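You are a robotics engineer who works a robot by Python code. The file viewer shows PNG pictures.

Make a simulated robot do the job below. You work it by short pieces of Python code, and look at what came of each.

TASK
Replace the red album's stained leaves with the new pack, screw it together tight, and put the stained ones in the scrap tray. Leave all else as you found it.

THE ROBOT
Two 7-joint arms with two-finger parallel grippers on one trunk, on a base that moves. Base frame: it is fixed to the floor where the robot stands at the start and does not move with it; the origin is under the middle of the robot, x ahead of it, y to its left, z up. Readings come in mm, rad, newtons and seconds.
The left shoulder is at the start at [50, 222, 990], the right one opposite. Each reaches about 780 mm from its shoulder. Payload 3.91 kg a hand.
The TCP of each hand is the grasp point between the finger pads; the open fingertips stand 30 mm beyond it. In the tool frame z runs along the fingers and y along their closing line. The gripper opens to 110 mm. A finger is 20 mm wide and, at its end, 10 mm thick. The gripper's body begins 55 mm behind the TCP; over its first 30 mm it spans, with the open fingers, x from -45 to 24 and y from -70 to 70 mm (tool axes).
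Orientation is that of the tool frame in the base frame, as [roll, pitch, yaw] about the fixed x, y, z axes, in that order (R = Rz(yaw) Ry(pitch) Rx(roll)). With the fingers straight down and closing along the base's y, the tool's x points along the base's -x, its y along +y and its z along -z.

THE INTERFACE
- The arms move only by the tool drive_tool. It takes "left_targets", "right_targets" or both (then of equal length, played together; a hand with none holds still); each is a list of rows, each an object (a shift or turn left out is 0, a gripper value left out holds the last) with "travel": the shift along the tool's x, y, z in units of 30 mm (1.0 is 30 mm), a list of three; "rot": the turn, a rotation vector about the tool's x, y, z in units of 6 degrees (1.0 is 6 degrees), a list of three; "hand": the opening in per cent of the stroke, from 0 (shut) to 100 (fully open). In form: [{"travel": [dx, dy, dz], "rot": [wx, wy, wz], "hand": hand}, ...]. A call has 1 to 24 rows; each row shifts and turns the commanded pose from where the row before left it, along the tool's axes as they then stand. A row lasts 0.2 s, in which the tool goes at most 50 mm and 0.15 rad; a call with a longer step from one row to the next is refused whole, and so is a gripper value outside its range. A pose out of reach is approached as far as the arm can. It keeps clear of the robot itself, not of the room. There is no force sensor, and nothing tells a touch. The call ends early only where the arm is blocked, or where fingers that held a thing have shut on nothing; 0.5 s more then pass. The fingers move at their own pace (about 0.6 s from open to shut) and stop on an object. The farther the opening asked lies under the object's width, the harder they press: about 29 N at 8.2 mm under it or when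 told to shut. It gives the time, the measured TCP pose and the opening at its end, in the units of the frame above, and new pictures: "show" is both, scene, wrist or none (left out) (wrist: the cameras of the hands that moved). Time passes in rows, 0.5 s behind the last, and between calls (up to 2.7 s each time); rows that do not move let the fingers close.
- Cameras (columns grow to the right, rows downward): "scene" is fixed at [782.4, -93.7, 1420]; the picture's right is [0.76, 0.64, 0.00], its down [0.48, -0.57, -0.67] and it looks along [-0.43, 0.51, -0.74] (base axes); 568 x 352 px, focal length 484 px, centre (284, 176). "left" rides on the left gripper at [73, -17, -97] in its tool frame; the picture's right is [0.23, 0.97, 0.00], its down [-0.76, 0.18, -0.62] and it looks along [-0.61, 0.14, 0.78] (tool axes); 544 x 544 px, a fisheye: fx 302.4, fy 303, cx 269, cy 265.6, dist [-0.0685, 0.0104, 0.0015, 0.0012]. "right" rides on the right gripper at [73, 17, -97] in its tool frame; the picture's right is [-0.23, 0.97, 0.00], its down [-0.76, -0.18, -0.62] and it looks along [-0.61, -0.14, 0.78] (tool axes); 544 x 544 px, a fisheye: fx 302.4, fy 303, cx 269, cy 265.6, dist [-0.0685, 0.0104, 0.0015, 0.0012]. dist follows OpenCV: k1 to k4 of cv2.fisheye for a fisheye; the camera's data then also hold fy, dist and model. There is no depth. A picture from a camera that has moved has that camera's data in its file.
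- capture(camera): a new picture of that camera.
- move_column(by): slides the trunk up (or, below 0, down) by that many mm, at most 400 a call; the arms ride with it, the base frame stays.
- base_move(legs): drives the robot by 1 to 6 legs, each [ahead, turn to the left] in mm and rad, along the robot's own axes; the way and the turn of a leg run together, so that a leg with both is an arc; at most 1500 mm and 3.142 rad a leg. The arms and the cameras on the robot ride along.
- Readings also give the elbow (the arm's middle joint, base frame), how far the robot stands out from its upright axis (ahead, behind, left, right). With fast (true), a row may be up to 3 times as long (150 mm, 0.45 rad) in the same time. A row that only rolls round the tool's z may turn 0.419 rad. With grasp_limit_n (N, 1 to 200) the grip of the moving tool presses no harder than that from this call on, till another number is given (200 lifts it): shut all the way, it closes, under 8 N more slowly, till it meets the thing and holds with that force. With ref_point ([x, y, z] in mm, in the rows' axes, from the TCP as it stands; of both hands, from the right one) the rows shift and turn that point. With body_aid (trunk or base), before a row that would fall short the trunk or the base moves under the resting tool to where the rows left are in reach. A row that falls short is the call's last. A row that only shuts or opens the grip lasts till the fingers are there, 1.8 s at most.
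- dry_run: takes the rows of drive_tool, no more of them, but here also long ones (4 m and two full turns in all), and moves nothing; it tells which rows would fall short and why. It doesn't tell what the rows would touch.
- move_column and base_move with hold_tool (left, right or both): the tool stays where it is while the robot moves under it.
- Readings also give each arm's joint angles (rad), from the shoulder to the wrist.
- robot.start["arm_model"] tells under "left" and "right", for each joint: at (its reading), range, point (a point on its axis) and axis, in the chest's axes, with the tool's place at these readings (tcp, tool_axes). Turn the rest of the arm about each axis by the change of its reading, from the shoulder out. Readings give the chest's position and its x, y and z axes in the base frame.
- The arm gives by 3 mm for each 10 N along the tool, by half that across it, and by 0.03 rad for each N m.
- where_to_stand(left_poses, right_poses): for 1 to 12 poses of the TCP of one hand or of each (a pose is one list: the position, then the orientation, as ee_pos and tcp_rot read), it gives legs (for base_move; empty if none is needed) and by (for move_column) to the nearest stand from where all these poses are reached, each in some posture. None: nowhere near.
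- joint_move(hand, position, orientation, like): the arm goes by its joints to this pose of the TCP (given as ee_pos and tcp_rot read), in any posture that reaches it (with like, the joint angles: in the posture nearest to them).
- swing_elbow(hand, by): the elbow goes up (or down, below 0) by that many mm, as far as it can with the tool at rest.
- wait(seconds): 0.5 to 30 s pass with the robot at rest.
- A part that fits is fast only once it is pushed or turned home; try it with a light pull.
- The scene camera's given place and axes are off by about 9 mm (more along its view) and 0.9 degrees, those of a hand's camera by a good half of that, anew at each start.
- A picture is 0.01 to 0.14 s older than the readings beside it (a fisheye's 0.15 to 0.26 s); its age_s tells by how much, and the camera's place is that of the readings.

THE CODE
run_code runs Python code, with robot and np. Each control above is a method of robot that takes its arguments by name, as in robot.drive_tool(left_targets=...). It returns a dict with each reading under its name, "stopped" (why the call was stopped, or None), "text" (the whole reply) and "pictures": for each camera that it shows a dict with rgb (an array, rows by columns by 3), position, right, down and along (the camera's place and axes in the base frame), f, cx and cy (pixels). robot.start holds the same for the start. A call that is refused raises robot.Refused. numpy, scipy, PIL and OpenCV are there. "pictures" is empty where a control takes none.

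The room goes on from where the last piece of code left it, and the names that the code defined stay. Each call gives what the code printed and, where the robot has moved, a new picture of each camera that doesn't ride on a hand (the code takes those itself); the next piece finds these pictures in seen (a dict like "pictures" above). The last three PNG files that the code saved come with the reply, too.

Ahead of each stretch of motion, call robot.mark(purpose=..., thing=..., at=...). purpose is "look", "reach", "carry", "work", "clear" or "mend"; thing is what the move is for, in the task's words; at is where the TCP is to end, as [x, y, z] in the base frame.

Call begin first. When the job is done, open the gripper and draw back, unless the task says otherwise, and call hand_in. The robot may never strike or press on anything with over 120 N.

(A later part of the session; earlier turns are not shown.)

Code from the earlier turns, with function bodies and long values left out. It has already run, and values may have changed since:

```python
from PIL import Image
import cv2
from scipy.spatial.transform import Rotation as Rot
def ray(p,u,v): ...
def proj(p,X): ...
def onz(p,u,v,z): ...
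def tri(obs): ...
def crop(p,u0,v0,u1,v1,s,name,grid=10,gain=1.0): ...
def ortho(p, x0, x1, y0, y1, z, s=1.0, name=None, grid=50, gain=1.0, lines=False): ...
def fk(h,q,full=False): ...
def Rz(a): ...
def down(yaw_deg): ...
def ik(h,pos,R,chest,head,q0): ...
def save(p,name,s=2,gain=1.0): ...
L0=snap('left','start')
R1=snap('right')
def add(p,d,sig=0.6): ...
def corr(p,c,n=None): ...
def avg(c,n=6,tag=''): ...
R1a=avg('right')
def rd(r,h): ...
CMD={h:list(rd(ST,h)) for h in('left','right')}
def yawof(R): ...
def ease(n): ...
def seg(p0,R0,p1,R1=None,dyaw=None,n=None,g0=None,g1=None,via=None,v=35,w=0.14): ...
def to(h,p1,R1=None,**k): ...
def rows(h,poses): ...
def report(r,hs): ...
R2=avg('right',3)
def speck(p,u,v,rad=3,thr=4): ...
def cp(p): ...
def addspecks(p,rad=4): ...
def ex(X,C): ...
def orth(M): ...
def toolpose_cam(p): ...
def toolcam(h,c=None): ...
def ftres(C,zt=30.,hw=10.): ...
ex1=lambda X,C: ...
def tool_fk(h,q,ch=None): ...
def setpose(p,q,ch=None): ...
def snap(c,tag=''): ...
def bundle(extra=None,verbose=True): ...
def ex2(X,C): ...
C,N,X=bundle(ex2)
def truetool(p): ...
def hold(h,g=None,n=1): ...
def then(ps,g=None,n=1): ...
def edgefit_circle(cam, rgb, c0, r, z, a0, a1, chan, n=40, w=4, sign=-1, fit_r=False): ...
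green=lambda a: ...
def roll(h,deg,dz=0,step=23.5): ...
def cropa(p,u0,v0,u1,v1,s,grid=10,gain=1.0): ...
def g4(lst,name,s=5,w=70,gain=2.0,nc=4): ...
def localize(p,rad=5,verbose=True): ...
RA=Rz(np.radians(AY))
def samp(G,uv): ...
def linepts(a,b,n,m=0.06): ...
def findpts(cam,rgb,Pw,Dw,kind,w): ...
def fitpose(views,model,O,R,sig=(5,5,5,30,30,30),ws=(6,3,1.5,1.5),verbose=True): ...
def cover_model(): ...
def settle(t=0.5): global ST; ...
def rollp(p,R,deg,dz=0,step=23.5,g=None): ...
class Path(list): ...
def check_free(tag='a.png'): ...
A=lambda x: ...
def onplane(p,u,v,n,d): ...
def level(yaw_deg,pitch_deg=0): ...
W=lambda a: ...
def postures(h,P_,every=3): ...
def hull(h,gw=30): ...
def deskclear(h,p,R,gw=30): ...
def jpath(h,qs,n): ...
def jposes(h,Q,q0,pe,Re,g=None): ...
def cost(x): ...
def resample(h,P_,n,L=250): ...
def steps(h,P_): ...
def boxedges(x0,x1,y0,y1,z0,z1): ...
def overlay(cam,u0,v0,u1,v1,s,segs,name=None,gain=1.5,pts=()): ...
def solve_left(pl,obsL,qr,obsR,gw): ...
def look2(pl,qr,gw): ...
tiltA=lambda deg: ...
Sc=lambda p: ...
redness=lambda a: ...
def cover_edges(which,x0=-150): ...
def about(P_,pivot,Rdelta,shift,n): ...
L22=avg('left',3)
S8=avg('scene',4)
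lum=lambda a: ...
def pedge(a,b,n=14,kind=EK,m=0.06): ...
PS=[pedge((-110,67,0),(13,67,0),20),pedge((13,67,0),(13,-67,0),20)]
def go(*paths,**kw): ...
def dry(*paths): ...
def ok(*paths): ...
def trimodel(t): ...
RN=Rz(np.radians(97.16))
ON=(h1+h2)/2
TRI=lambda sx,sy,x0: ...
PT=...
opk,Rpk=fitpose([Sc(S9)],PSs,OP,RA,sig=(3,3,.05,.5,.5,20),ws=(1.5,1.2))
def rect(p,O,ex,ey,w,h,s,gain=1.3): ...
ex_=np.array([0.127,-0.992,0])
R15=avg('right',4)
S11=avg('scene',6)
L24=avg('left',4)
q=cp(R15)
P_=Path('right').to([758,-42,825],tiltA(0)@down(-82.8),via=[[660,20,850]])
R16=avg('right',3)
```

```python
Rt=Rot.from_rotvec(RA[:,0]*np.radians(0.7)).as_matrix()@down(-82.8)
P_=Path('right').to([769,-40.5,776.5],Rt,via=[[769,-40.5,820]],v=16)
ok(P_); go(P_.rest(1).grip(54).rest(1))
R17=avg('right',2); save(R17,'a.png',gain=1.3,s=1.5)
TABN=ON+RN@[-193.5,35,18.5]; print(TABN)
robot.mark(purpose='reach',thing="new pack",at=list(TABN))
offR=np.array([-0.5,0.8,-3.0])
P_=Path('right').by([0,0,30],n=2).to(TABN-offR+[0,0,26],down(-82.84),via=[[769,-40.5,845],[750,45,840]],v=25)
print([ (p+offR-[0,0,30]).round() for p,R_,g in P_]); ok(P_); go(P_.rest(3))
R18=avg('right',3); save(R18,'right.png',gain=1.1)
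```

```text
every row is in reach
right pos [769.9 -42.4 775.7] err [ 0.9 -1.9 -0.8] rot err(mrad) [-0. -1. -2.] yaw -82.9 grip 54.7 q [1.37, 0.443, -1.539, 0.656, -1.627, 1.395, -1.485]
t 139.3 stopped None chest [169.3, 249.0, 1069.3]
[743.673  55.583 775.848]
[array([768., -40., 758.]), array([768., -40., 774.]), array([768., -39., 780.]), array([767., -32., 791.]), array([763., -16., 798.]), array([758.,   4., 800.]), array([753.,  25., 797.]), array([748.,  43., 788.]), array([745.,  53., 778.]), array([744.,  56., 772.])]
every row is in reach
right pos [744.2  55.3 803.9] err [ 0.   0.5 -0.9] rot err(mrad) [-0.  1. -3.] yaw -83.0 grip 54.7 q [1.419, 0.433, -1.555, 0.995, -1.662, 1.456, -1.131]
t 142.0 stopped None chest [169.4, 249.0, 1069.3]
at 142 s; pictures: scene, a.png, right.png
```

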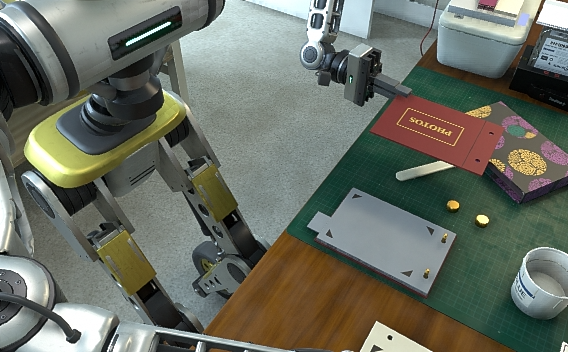

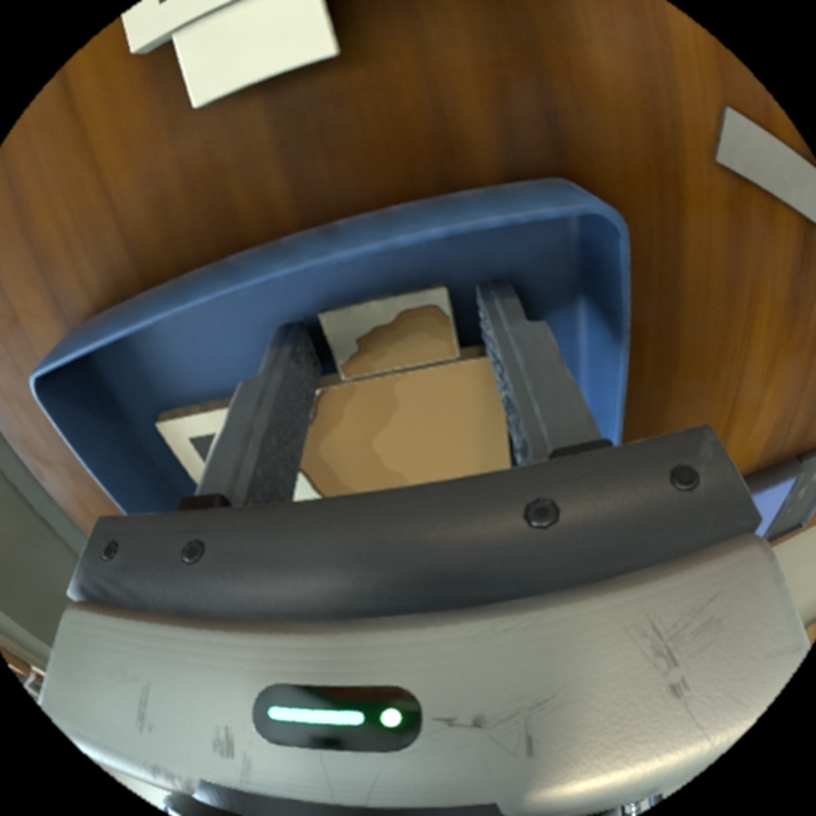

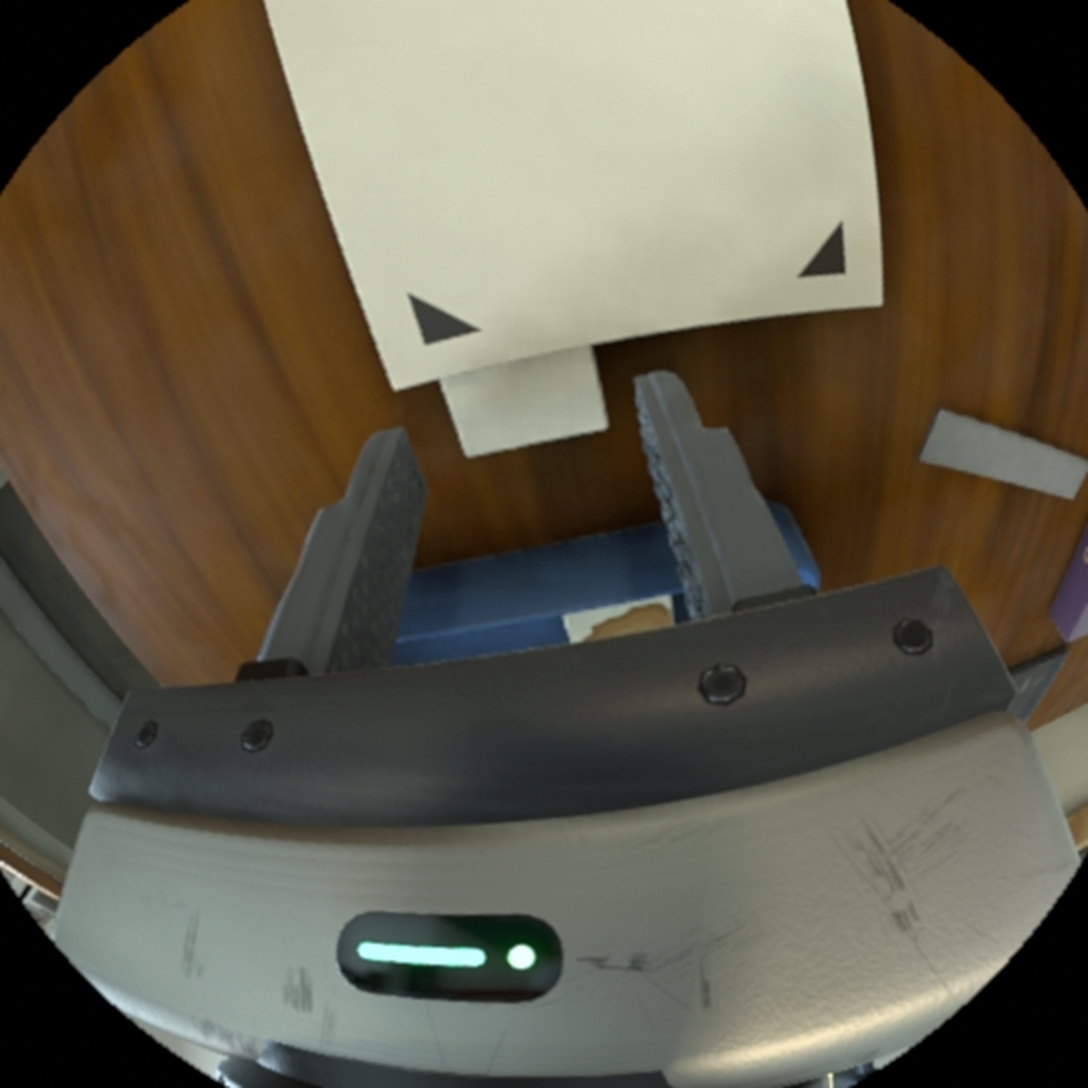

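```python
PW=[pedge((-181,67,0),(-100,67,0),20),pedge((-181,-67,0),(-100,-67,0),20),pedge((-181,-67,0),(-181,-5,0),16)]+PT['nl']+PT['nr']
q=cp(R18)
on,Rn=fitpose([q],PW,ON,RN,sig=(4,4,3,8,8,20),ws=(6,3,1.5,1.5))
T,R=truetool(R18); print('tool in pack frame',Rn.T@(T-on),'yaw',yawof(R))
print('pts',[(Rn.T@(onplane(q,u,v,Rn[:,2],Rn[:,2]@on+dz)-on)).round(1) for u,v,dz in[(196.7,195,0),(441,152.3,0),(233.5,228.3,-2),(303.7,213.8,-2),(212.5,172.3,0),(422.5,136.5,0)]])
tgt=on+Rn@[-194,35,18.5]; d=tgt-T; print(d)
assert np.abs(d[:2]).max()<5 and -32<d[2]<-20
yn=Rot.from_matrix(Rn).as_euler('xyz',degrees=True)[2]
go(Path('right').by(d,Rz(np.radians(yn-180-yawof(R)))@CMD['right'][1],n=4).rest(1).grip(0).rest(1))
R19=avg('right',3); save(R19,'right.png',gain=1.1)
T,R=truetool(R19)
def intool(p):
    c=dict(toolcam(p['cam'])); c['rgb']=p['rgb']; return c
ot,Rt_=fitpose([intool(R19)],PW,R.T@(on-T),R.T@Rn,sig=(4,4,4,20,20,20),ws=(5,3,1.5,1.5))
```

```text
fit n 86 med px 0.09 O [754.56 251.21 755.33] rpy [ 0.36  0.15 97.05] sd [0.3 0.1 0.4 2.8 4.7 1.4]
tool in pack frame [-194.466   34.998   45.074] yaw -83.03877033678417
pts [array([-181. ,   66.8,   -0. ]), array([-180.9,  -67. ,   -0. ]), array([-206.7,   54.5,   -2. ]), array([-206.7,   15.2,   -2. ]), array([-171.2,   54.8,    0. ]), array([-171. ,  -55.1,    0. ])]
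[ -0.215   0.374 -26.574]
right pos [743.8  54.7 776.3] err [-0.2 -0.5 -2. ] rot err(mrad) [-0.  0. -0.] yaw -82.8 grip 39.3 q [1.372, 0.414, -1.567, 0.956, -1.677, 1.405, -1.152]
t 143.9 stopped None chest [169.4, 248.9, 1069.3]
  fit n 86 med px 0.10 O [194.38  36.12  17.79] rpy [-179.51   -0.03    0.36] sd [0.1 0.3 0.3 3.4 1.9 1.2]
at 144 s; pictures: scene, right.png
```

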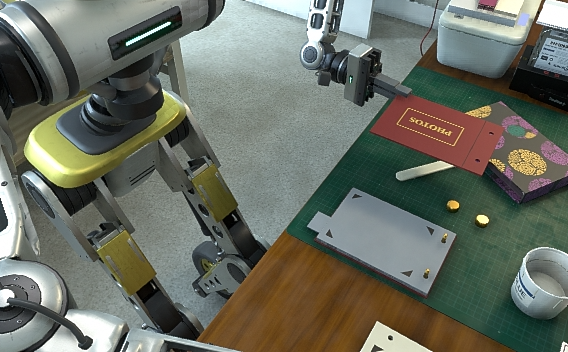

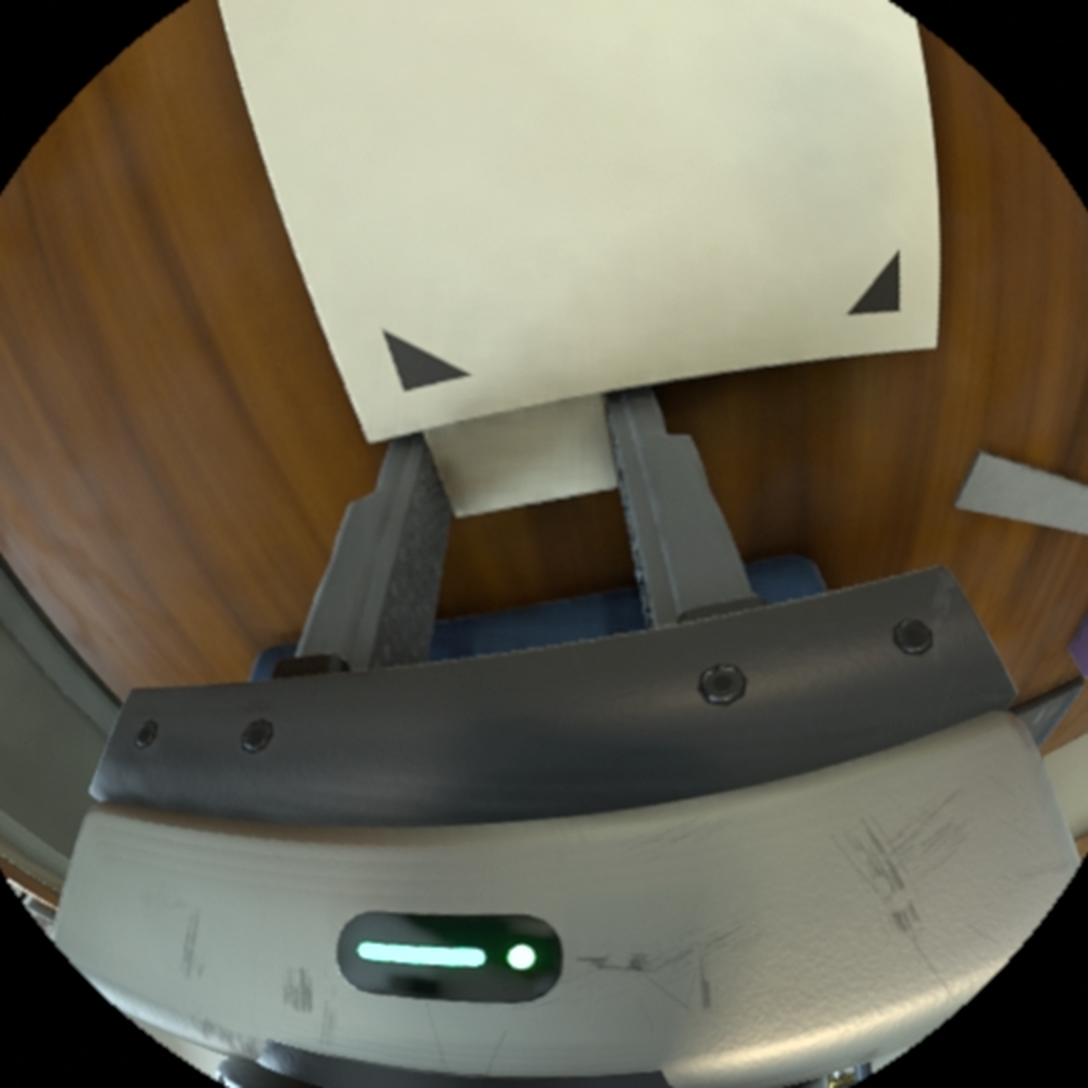

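```python
PSg=PS+PT['fl']+PT['fr']+PT['nr']+PT['nl']
og,Rg=fitpose([Sc(S11)],PSg,W([0,0,-12]),RA,sig=(3,3,.05,.5,.5,20),ws=(1.5,1.2))
robot.mark(purpose='carry',thing="new pack",at=[503,423,779])
ot0=np.array([194.4,35.,17.8])
def tool_for(o,yaw): 
    R=down(yaw-180); return np.array(o)-R@ot0,R
P_=Path('right').by([0,0,24],n=3)
o0=P_.at[0]+P_.at[1]@ot0; y0=yawof(P_.at[1])+180
offR=np.array([0.2,0.5,-2.8])
o1=np.array([699.9,411.6,788])-offR
for t in ease(15):
    o=o0+(o1-o0)*t+np.array([0,0,18*np.sin(np.pi*t)**0.7 if t<1 else 0]); P_.append((*tool_for(o,y0+(7.0-y0)*t),None))
print(steps('right',P_)); ok(P_); go(P_.rest(3))
R20=avg('right',3);S12=avg('scene',6);L25=avg('left',4);localize(R20)
ot,Rt_=fitpose([intool(R20)],PW,ot,Rt_,sig=(4,4,4,20,20,20),ws=(3,1.5,1.5))
T,R=truetool(R20); print('by hand',T+R@ot,Rot.from_matrix(R@Rt_).as_euler('xyz',degrees=True))
save(R20,'right.png',gain=1.1); crop(S12,300,150,480,310,6,'b.png',gain=1.0)
Image.fromarray(np.hstack([cropa(p,360,0,440,50,7,gain=1.6) for p in(L22,L24,L25)])).save('a.png')
```

```text
fit n 100 med px 0.10 O [700.03 411.04 752.55] rpy [-0.   -0.01  7.  ] sd [0.1 0.2 0.1 0.5 0.5 1.6]
(np.float64(35.8), np.float64(0.118))
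every row is in reach
right pos [501.3 420.  808.4] err [-1.2 -2.1 -0.2] rot err(mrad) [ 3.  1. -4.] yaw -173.2 grip 39.3 q [1.333, -0.3, -1.58, 1.293, -1.805, 1.564, 1.47]
t 148.2 stopped None chest [169.4, 249.1, 1068.8]
right 75 specks 3 res 0.13 true [502.82 421.07 806.61] true-cmd [ 0.33 -1.08 -1.99] [ 3.2 -0.8 -0.7]
  fit n 86 med px 0.10 O [194.4   35.9   17.98] rpy [-179.73   -0.04    0.31] sd [0.1 0.3 0.3 3.2 2.  1.2]
by hand [700.153 409.056 788.747] [ 0.445 -0.024  6.653]
at 148 s; pictures: scene, right.png, b.png, a.png
```

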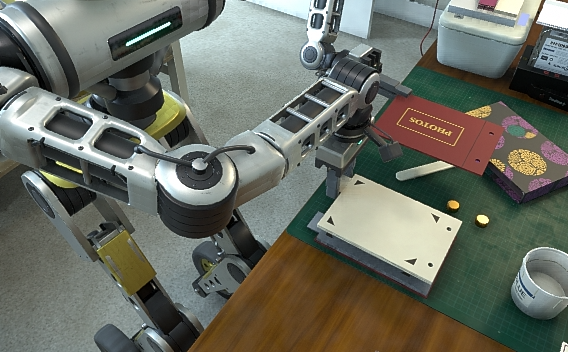

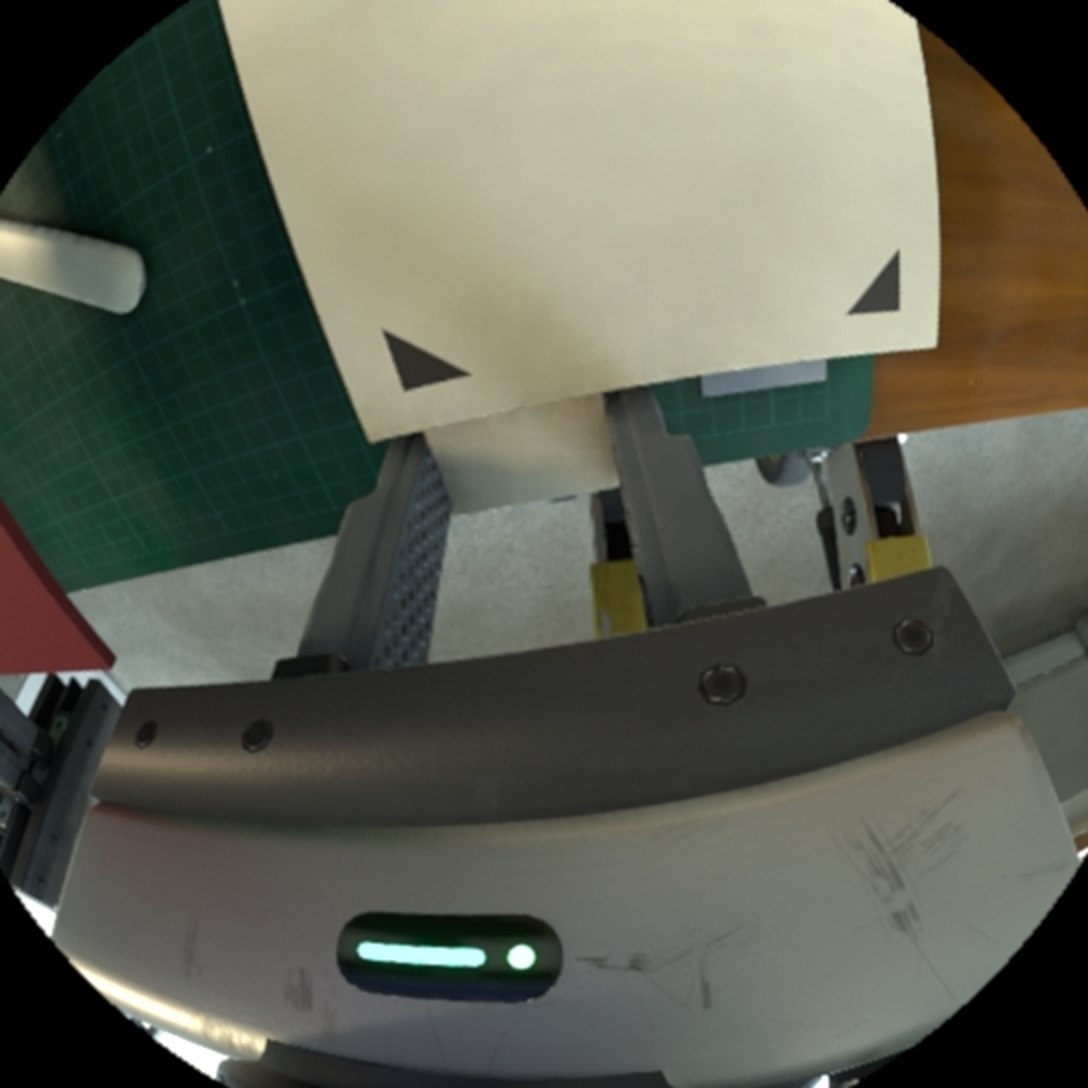

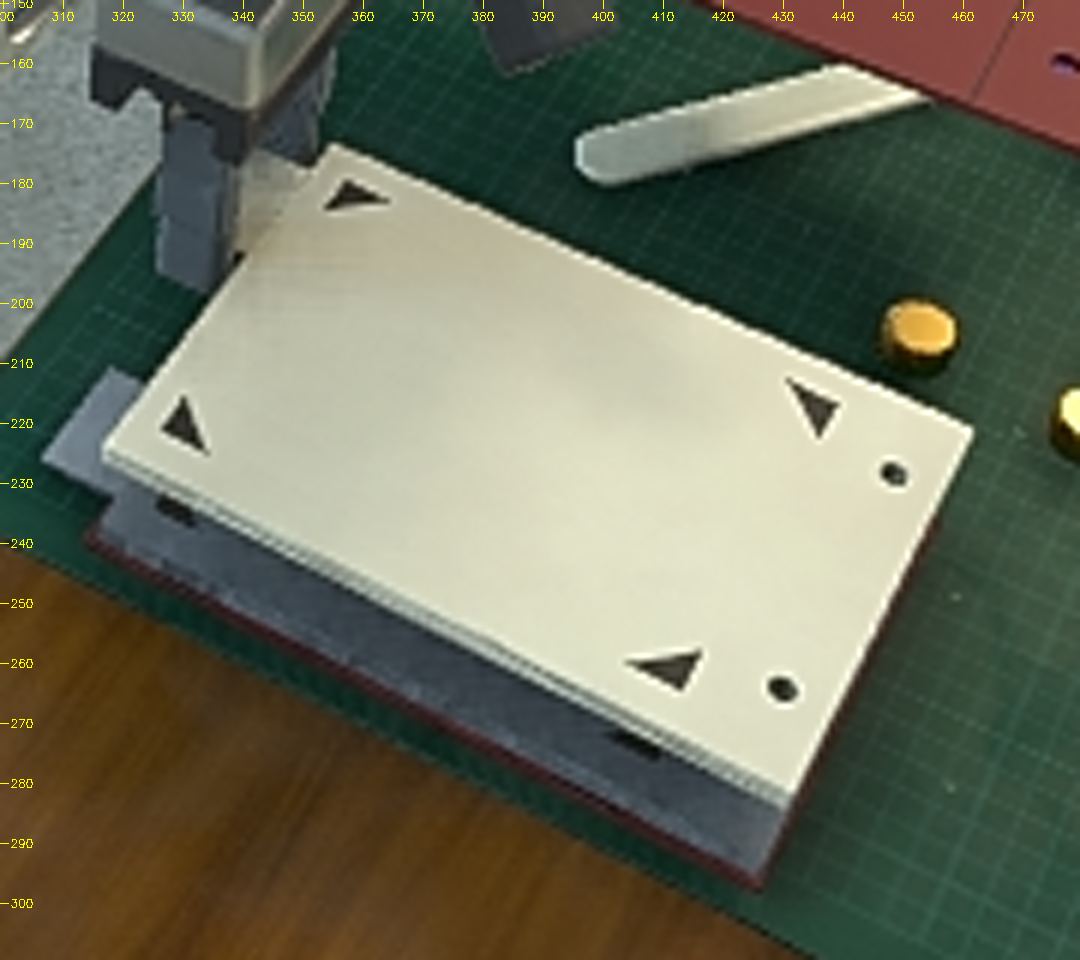

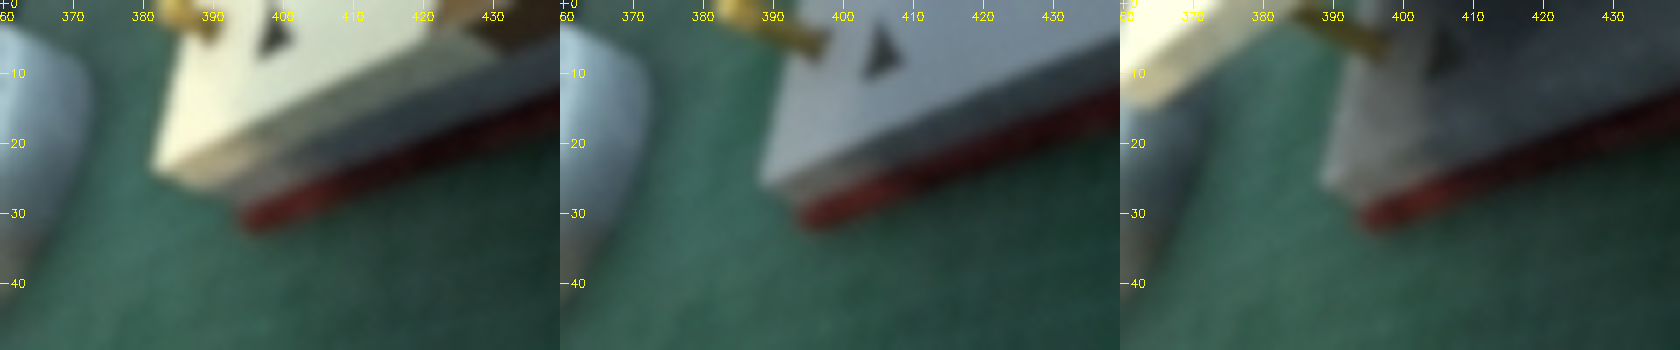

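```python
localize(L22)
PL=[pedge((13,67,0),(13,45,0),6,m=0.15),pedge((-35,67,0),(13,67,0),10,m=0.1)]
oo,RR=fitpose([cp(L22)],PL,opk,Rpk,sig=(.1,3,3,.1,.1,.1),ws=(2,1.5,1.2)); dL=oo-opk; print('left bias',dL)
NL=N[L22['i']].copy(); NL[:3]-=dL
def packpose(o,R,ws=(3,1.5,1.2),pics=None):
    pr,ps,pl=pics or (avg('right',2),avg('scene',5),avg('left',3)); N[pl['i']]=NL
    localize(pr); a,b=fitpose([intool(pr)],PW,ot,Rt_,sig=(4,4,8,30,30,20),ws=(5,3,1.5,1.5))
    T,Rr_=truetool(pr); print('by hand',T+Rr_@a,Rot.from_matrix(Rr_@b).as_euler('xyz',degrees=True))
    if o is None: o,R=T+Rr_@a,Rr_@b
    print('scene'); o,R=fitpose([Sc(ps)],PSg,o,R,sig=(3,3,3,15,15,20),ws=ws)
    print('scene+left'); o,R=fitpose([Sc(ps),(cp(pl),PL)],PSg,o,R,sig=(3,3,3,15,15,20),ws=(2,1.5,1.2))
    crop(ps,300,150,480,310,6,'b.png',gain=1.0)
    Image.fromarray(np.hstack([cropa(p,350,0,440,50,7,gain=1.6) for p in(L22,pl)])).save('a.png')
    return o,R
o,R=packpose(None,None,pics=(R20,S12,L25))
N[L24['i']]=NL
print('post top',tri([(cp(L24),383,0.8),(Sc(S11),445.4,234.0)]), 'post foot',tri([(cp(L24),397.3,6),(Sc(S11),443.1,240.6)]))
```

```text
left 60 specks 3 res 0.02 true [469.34 645.66 840.4 ] true-cmd [-2.23 -3.04 -2.71] [ 1.8 -1.4  0.3]
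  fit n 16 med px 0.01 O [699.8  412.37 760.76] rpy [ 0.   -0.    6.84] sd [0.1 0.3 0.1 0.1 0.1 0.1]
left bias [0.    0.767 0.21 ]
right 75 specks 3 res 0.13 true [502.82 421.07 806.61] true-cmd [ 0.33 -1.08 -1.99] [ 3.2 -0.8 -0.7]
  fit n 86 med px 0.09 O [194.4   35.89  18.02] rpy [-179.75   -0.05    0.31] sd [0.  0.3 0.3 3.2 2.  1.2]
by hand [700.152 409.067 788.713] [ 0.428 -0.015  6.654]
scene
  fit n 100 med px 0.10 O [700.62 408.55 789.45] rpy [ 0.2  -0.04  6.64] sd [0.2 0.7 0.9 3.1 2.9 1.9]
scene+left
  fit n 109 med px 0.10 O [700.61 408.67 789.38] rpy [ 0.19 -0.09  6.64] sd [0.1 0.2 0.2 3.  2.4 1.8]
post top (array([693.7  , 451.697, 769.347]), [0.356338673722008, 0.35633867372205424]) post foot (array([694.314, 450.227, 752.727]), [0.969111483235063, 0.9691114832351532])
at 148 s; pictures: b.png, a.png
```

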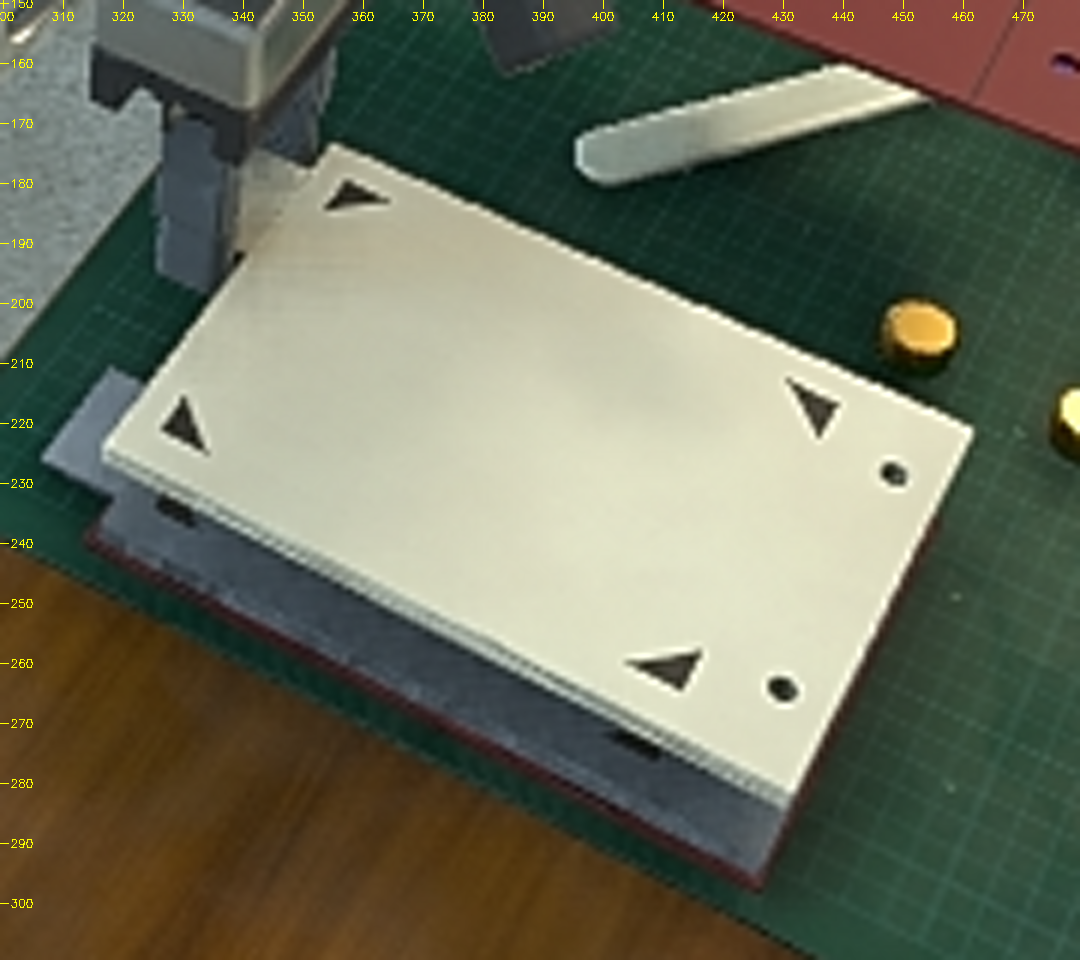

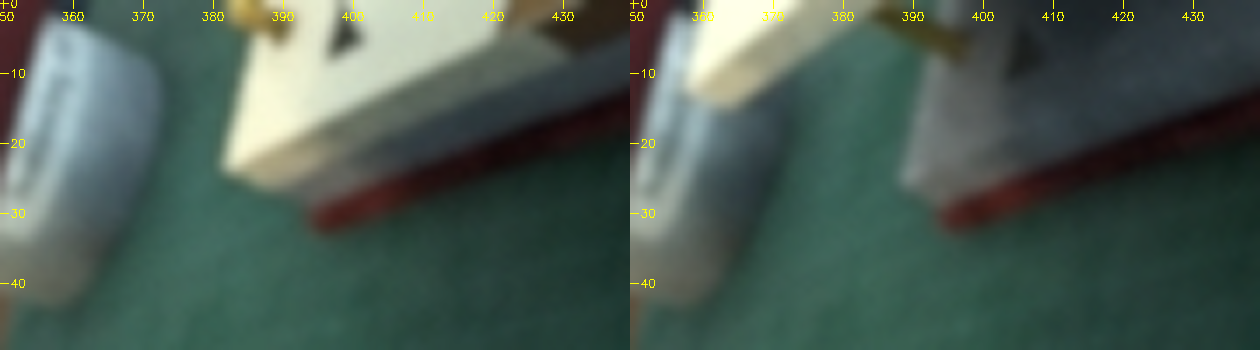

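```python
GOAL=np.array([699.85,411.35]);GYAW=7.0
yw=lambda R:Rot.from_matrix(R).as_euler('xyz',degrees=True)[2]
def correct(h,o,R,z,n=4,goal=None,gyaw=None,gain=1.0):
    goal=GOAL if goal is None else goal; gyaw=GYAW if gyaw is None else gyaw
    d=np.r_[(goal-o[:2])*gain,z-o[2]]; D=Rz(np.radians((gyaw-yw(R))*gain))
    assert np.linalg.norm(d[:2])<8
    return about(Path(h),o,D,d,n),o+d,D@R
P_,o,R=correct('right',o,R,780.8)
go(P_.rest(3)); o,R=packpose(o,R)
```

```text
right pos [502.4 423.4 798.6] err [ 0.8 -0.2 -1.4] rot err(mrad) [ 3. -1. -1.] yaw -172.7 grip 39.3 q [1.319, -0.307, -1.597, 1.272, -1.815, 1.548, 1.454]
t 149.7 stopped None chest [169.5, 249.0, 1068.8]
right 78 specks 3 res 0.12 true [503.39 423.01 797.56] true-cmd [ 1.75 -0.55 -2.46] [ 1.4 -1.1 -3.8]
  fit n 86 med px 0.09 O [194.4   35.86  18.12] rpy [-179.75   -0.08    0.3 ] sd [0.1 0.3 0.3 3.3 2.  1.3]
by hand [700.761 411.649 779.652] [0.32  0.011 6.85 ]
scene
  fit n 100 med px 0.10 O [700.98 412.13 781.1 ] rpy [-0.12 -0.11  7.08] sd [0.2 0.7 0.9 3.4 3.1 1.9]
scene+left
  fit n 115 med px 0.10 O [701.04 411.84 781.47] rpy [-0.18 -0.11  7.07] sd [0.1 0.1 0.2 3.2 2.2 1.8]
at 150 s; pictures: scene, b.png, a.png
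```

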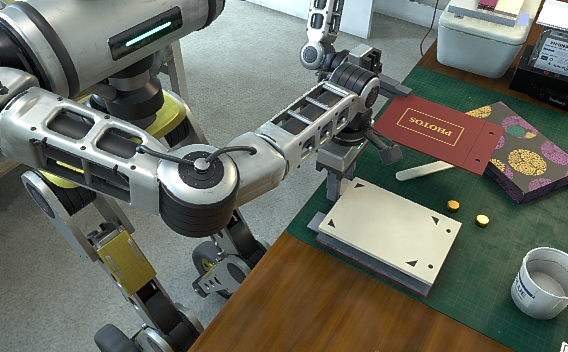

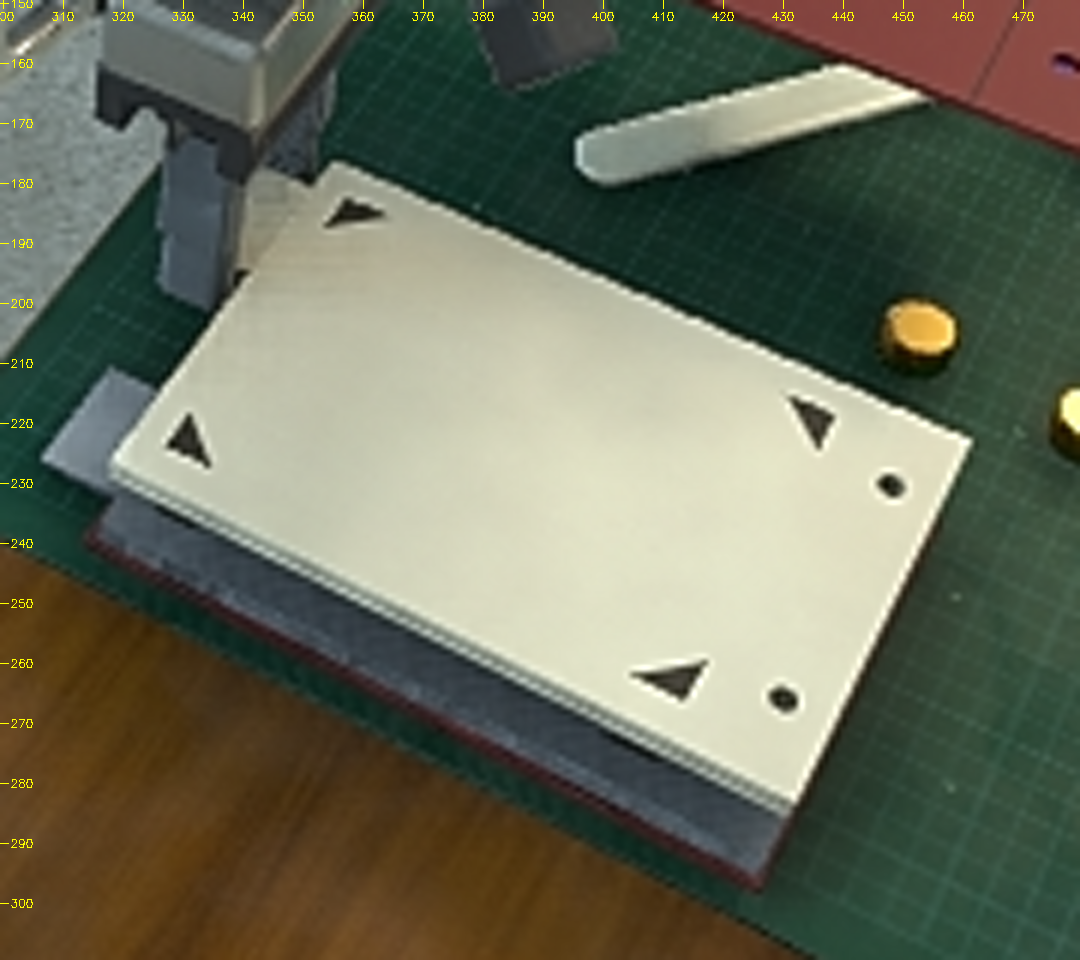

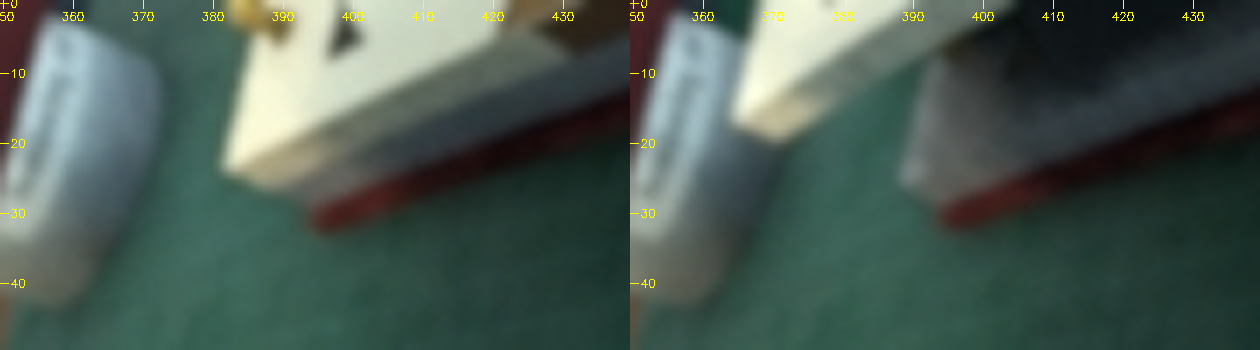

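```python
P_,o,R=correct('right',o,R,780.0,n=2,gain=1.15)
P_.rest(1).by([0,0,-6],n=4)
go(P_.rest(3)); o,R=packpose(o+[0,0,-4],R)
```

```text
right pos [500.9 423.8 792.1] err [ 0.6  0.5 -0.4] rot err(mrad) [ 3. -1.  1.] yaw -172.7 grip 39.3 q [1.307, -0.309, -1.609, 1.271, -1.824, 1.536, 1.457]
t 151.8 stopped None chest [169.5, 249.0, 1068.8]
right 81 specks 3 res 0.08 true [501.11 423.48 790.73] true-cmd [ 0.83  0.22 -1.82] [ 2.2 -1.5 -3.5]
  fit n 86 med px 0.10 O [194.41  35.79  18.19] rpy [-179.78   -0.11    0.28] sd [0.1 0.3 0.3 3.2 1.9 1.2]
by hand [698.487 412.002 772.81 ] [0.338 0.012 6.809]
scene
  fit n 99 med px 0.10 O [698.88 412.38 774.09] rpy [-0.04 -0.07  7.04] sd [0.2 0.8 1.  3.2 3.3 2. ]
scene+left
  fit n 114 med px 0.10 O [698.93 412.11 774.45] rpy [-0.05 -0.12  7.02] sd [0.1 0.1 0.2 3.1 2.3 1.8]
at 152 s; pictures: scene, b.png, a.png
```

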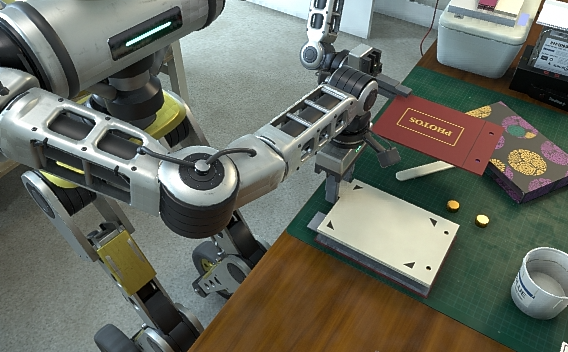

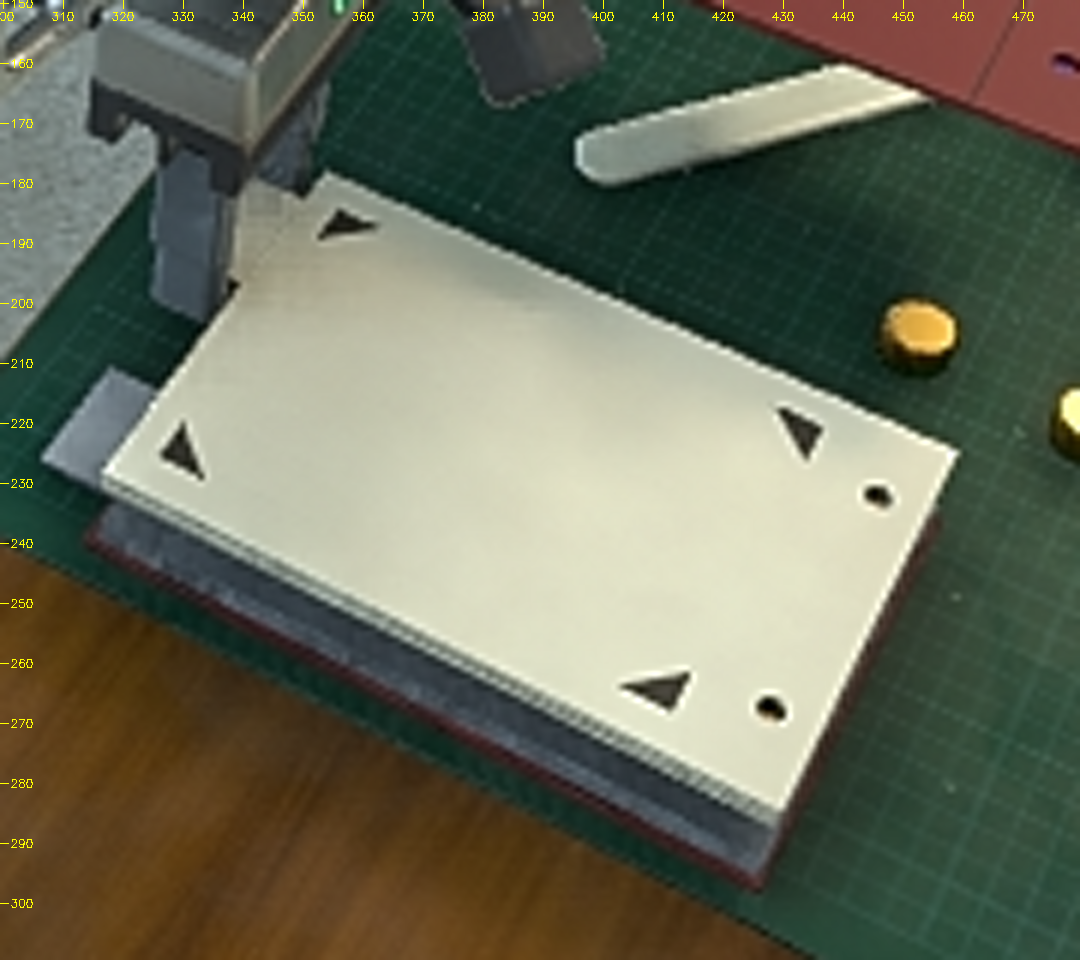

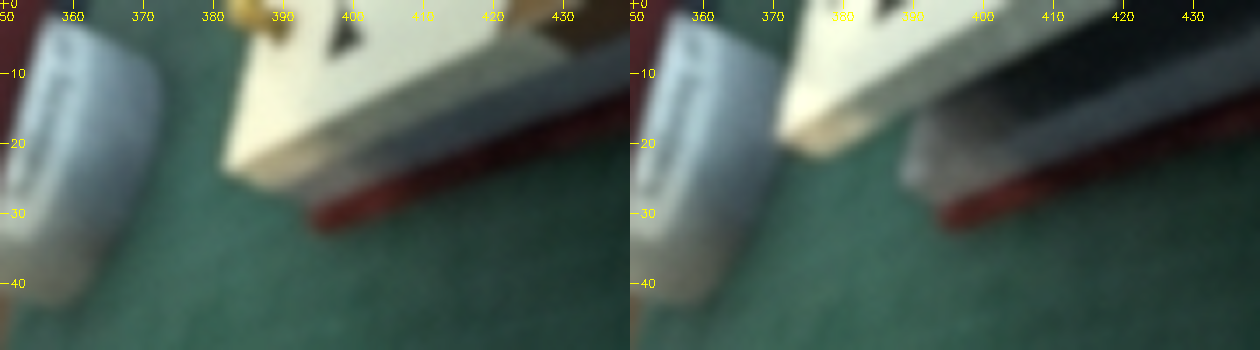

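```python
P_,o,R=correct('right',o,R,760.7,n=5,gain=0.6)
go(P_.rest(3)); o,R=packpose(o,R)
```

```text
right pos [500.7 422.4 777.7] err [-0.1 -0.4 -1.1] rot err(mrad) [ 1. -1.  1.] yaw -172.7 grip 39.3 q [1.285, -0.309, -1.634, 1.258, -1.838, 1.513, 1.45]
t 153.5 stopped None chest [169.4, 249.0, 1068.8]
right 84 specks 3 res 0.12 true [501.38 422.62 777.3 ] true-cmd [ 0.54 -0.22 -1.5 ] [-0.3 -1.6 -2.1]
  fit n 86 med px 0.08 O [194.42  35.84  18.13] rpy [-179.73   -0.1     0.29] sd [0.1 0.3 0.3 3.4 1.9 1.3]
by hand [698.776 411.285 759.481] [0.246 0.009 6.867]
scene
  fit n 98 med px 0.10 O [699.06 411.48 760.6 ] rpy [-0.06 -0.2   7.02] sd [0.2 0.6 0.9 3.1 3.3 2. ]
scene+left
  fit n 113 med px 0.10 O [699.14 411.09 761.14] rpy [-0.1  -0.26  7.01] sd [0.1 0.1 0.2 3.1 2.3 1.9]
at 154 s; pictures: scene, b.png, a.png
```

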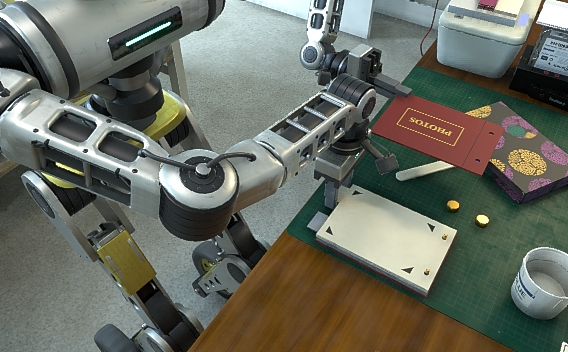

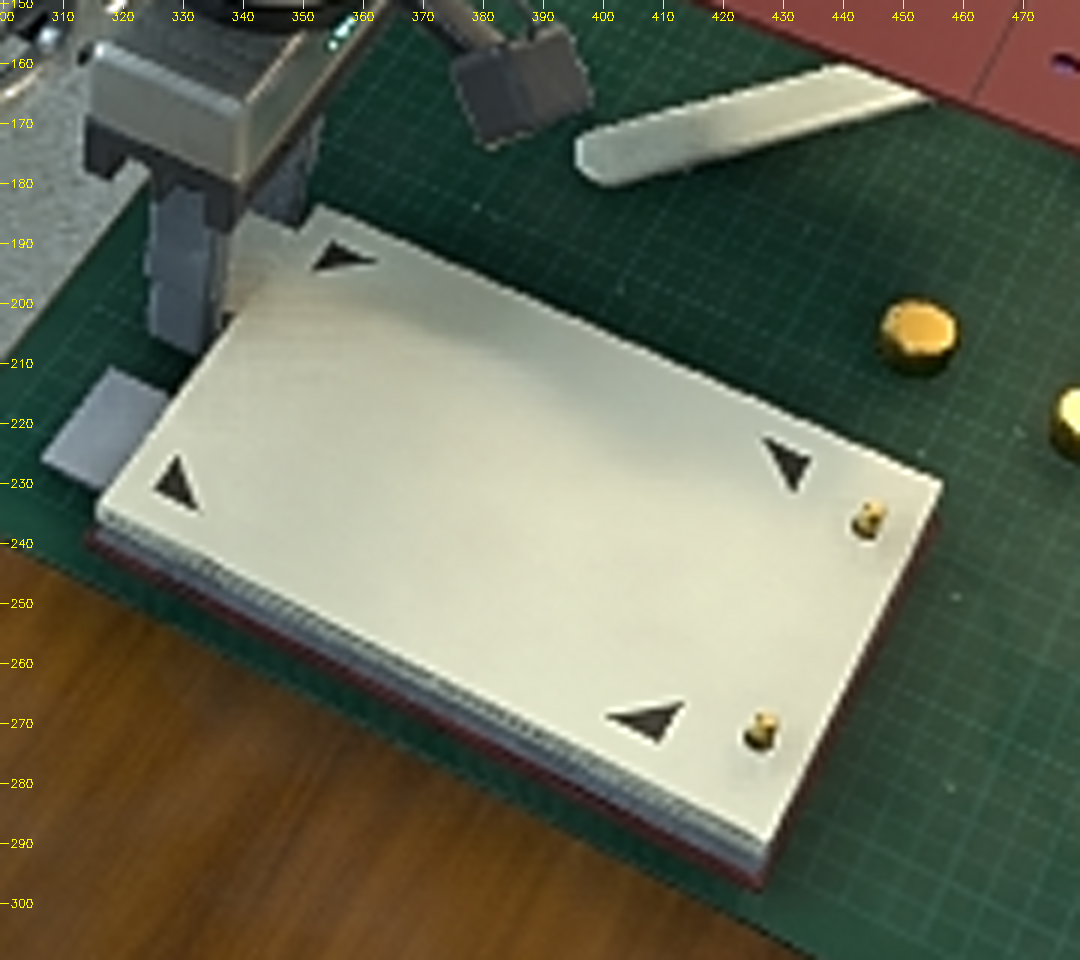

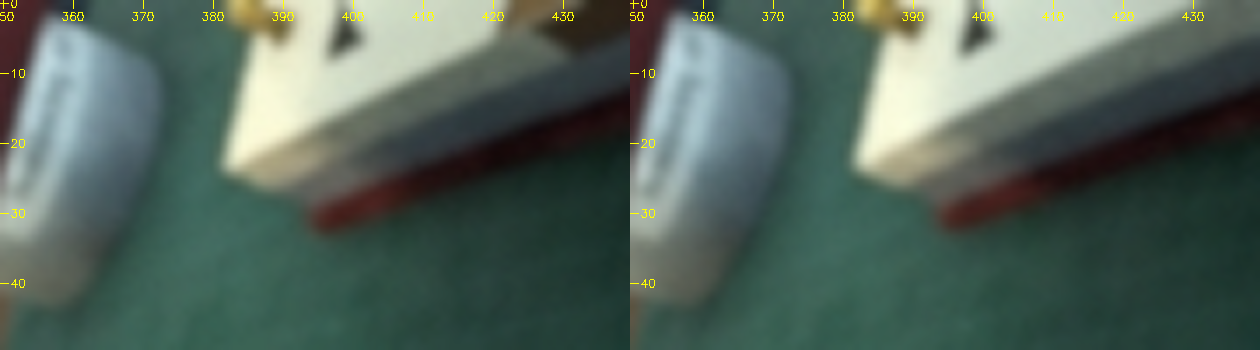

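```python
offR=np.array([0.0,0.0,-2.3])
GT=W([-197.7,-35.3,-20.5+30])
robot.mark(purpose='clear',thing="new pack",at=list(GT+[0,0,25]))
P_=Path('right').grip(54).by(RA@[-1.5,0,24],n=2)
P_.to(GT-offR+[0,0,25],down(7.0),dyaw=180,via=[P_.at[0]+[0,0,22],GT-offR+[0,0,52]],w=0.3)
print([A(p+offR-[0,0,30])[2] for p,R_,g in P_],steps('right',P_)); ok(P_); go(P_.rest(3),fast=True)
R21=avg('right',3);q=localize(R21)
GTM=[pedge((-206.7,-55,-6),(-206.7,-15,-6)),pedge((-206.7,-15,-2),(-190,-15,-2),8),pedge((-206.7,-55,-2),(-190,-55,-2),8)]
og2,_=fitpose([q],GTM,og,Rg,sig=(3,3,.05,.1,.1,.1),ws=(4,2,1.5))
T,R=truetool(R21); d=og2+Rg@[-198.5,-35,-8.3+30]-T; print(d)
save(R21,'right.png',gain=1.2,s=1.5)
assert np.abs(d[:2]).max()<3.5 and -29<d[2]<-21
robot.mark(purpose='reach',thing="red album",at=list(GT))
go(Path('right').by(d,n=4).rest(1).grip(0).rest(1))
S13=avg('scene',6)
on2,Rn2=fitpose([Sc(S13)],PSg,np.array([699.2,411.3,760.55]),Rg,sig=(3,3,.05,.5,.5,20),ws=(1.5,1.2))
g4([(S8,436,254),(S13,436,254)],'a.png',s=9,w=60,gain=1)
```

```text
[np.float64(-18.0), np.float64(-6.0), np.float64(6.0), np.float64(8.2), np.float64(12.3), np.float64(16.5), np.float64(19.8), np.float64(22.1), np.float64(23.4), np.float64(23.5), np.float64(22.5), np.float64(20.3), np.float64(16.8), np.float64(12.0), np.float64(7.2), np.float64(4.5)] (np.float64(12.0), np.float64(0.275))
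every row is in reach
right pos [506.3 350.9 799.4] err [-0.8 -1.5 -1.9] rot err(mrad) [0. 3. 1.] yaw 7.1 grip 54.5 q [1.457, -0.07, -1.721, 1.573, -1.681, 1.429, -1.611]
t 157.7 stopped None chest [169.4, 249.0, 1068.8]
right 87 specks 3 res 0.04 true [505.6  352.09 799.57] true-cmd [-1.47 -0.35 -1.78] [ 2.7  1.3 -1.8]
  fit n 30 med px 0.19 O [699.85 412.24 752.53] rpy [-0.   -0.01  7.  ] sd [0.1 0.1 0.1 0.1 0.1 0.1]
[  1.498   1.21  -25.352]
right pos [509.4 353.4 775.5] err [ 0.8 -0.3 -0.5] rot err(mrad) [0. 3. 1.] yaw 7.1 grip 39.4 q [1.414, -0.082, -1.761, 1.529, -1.717, 1.389, -1.628]
t 159.5 stopped None chest [169.4, 249.0, 1068.8]
  fit n 100 med px 0.11 O [699.16 411.34 760.55] rpy [-0.01 -0.01  7.01] sd [0.1 0.2 0.1 0.5 0.5 1.7]
at 160 s; pictures: scene, right.png, a.png
```

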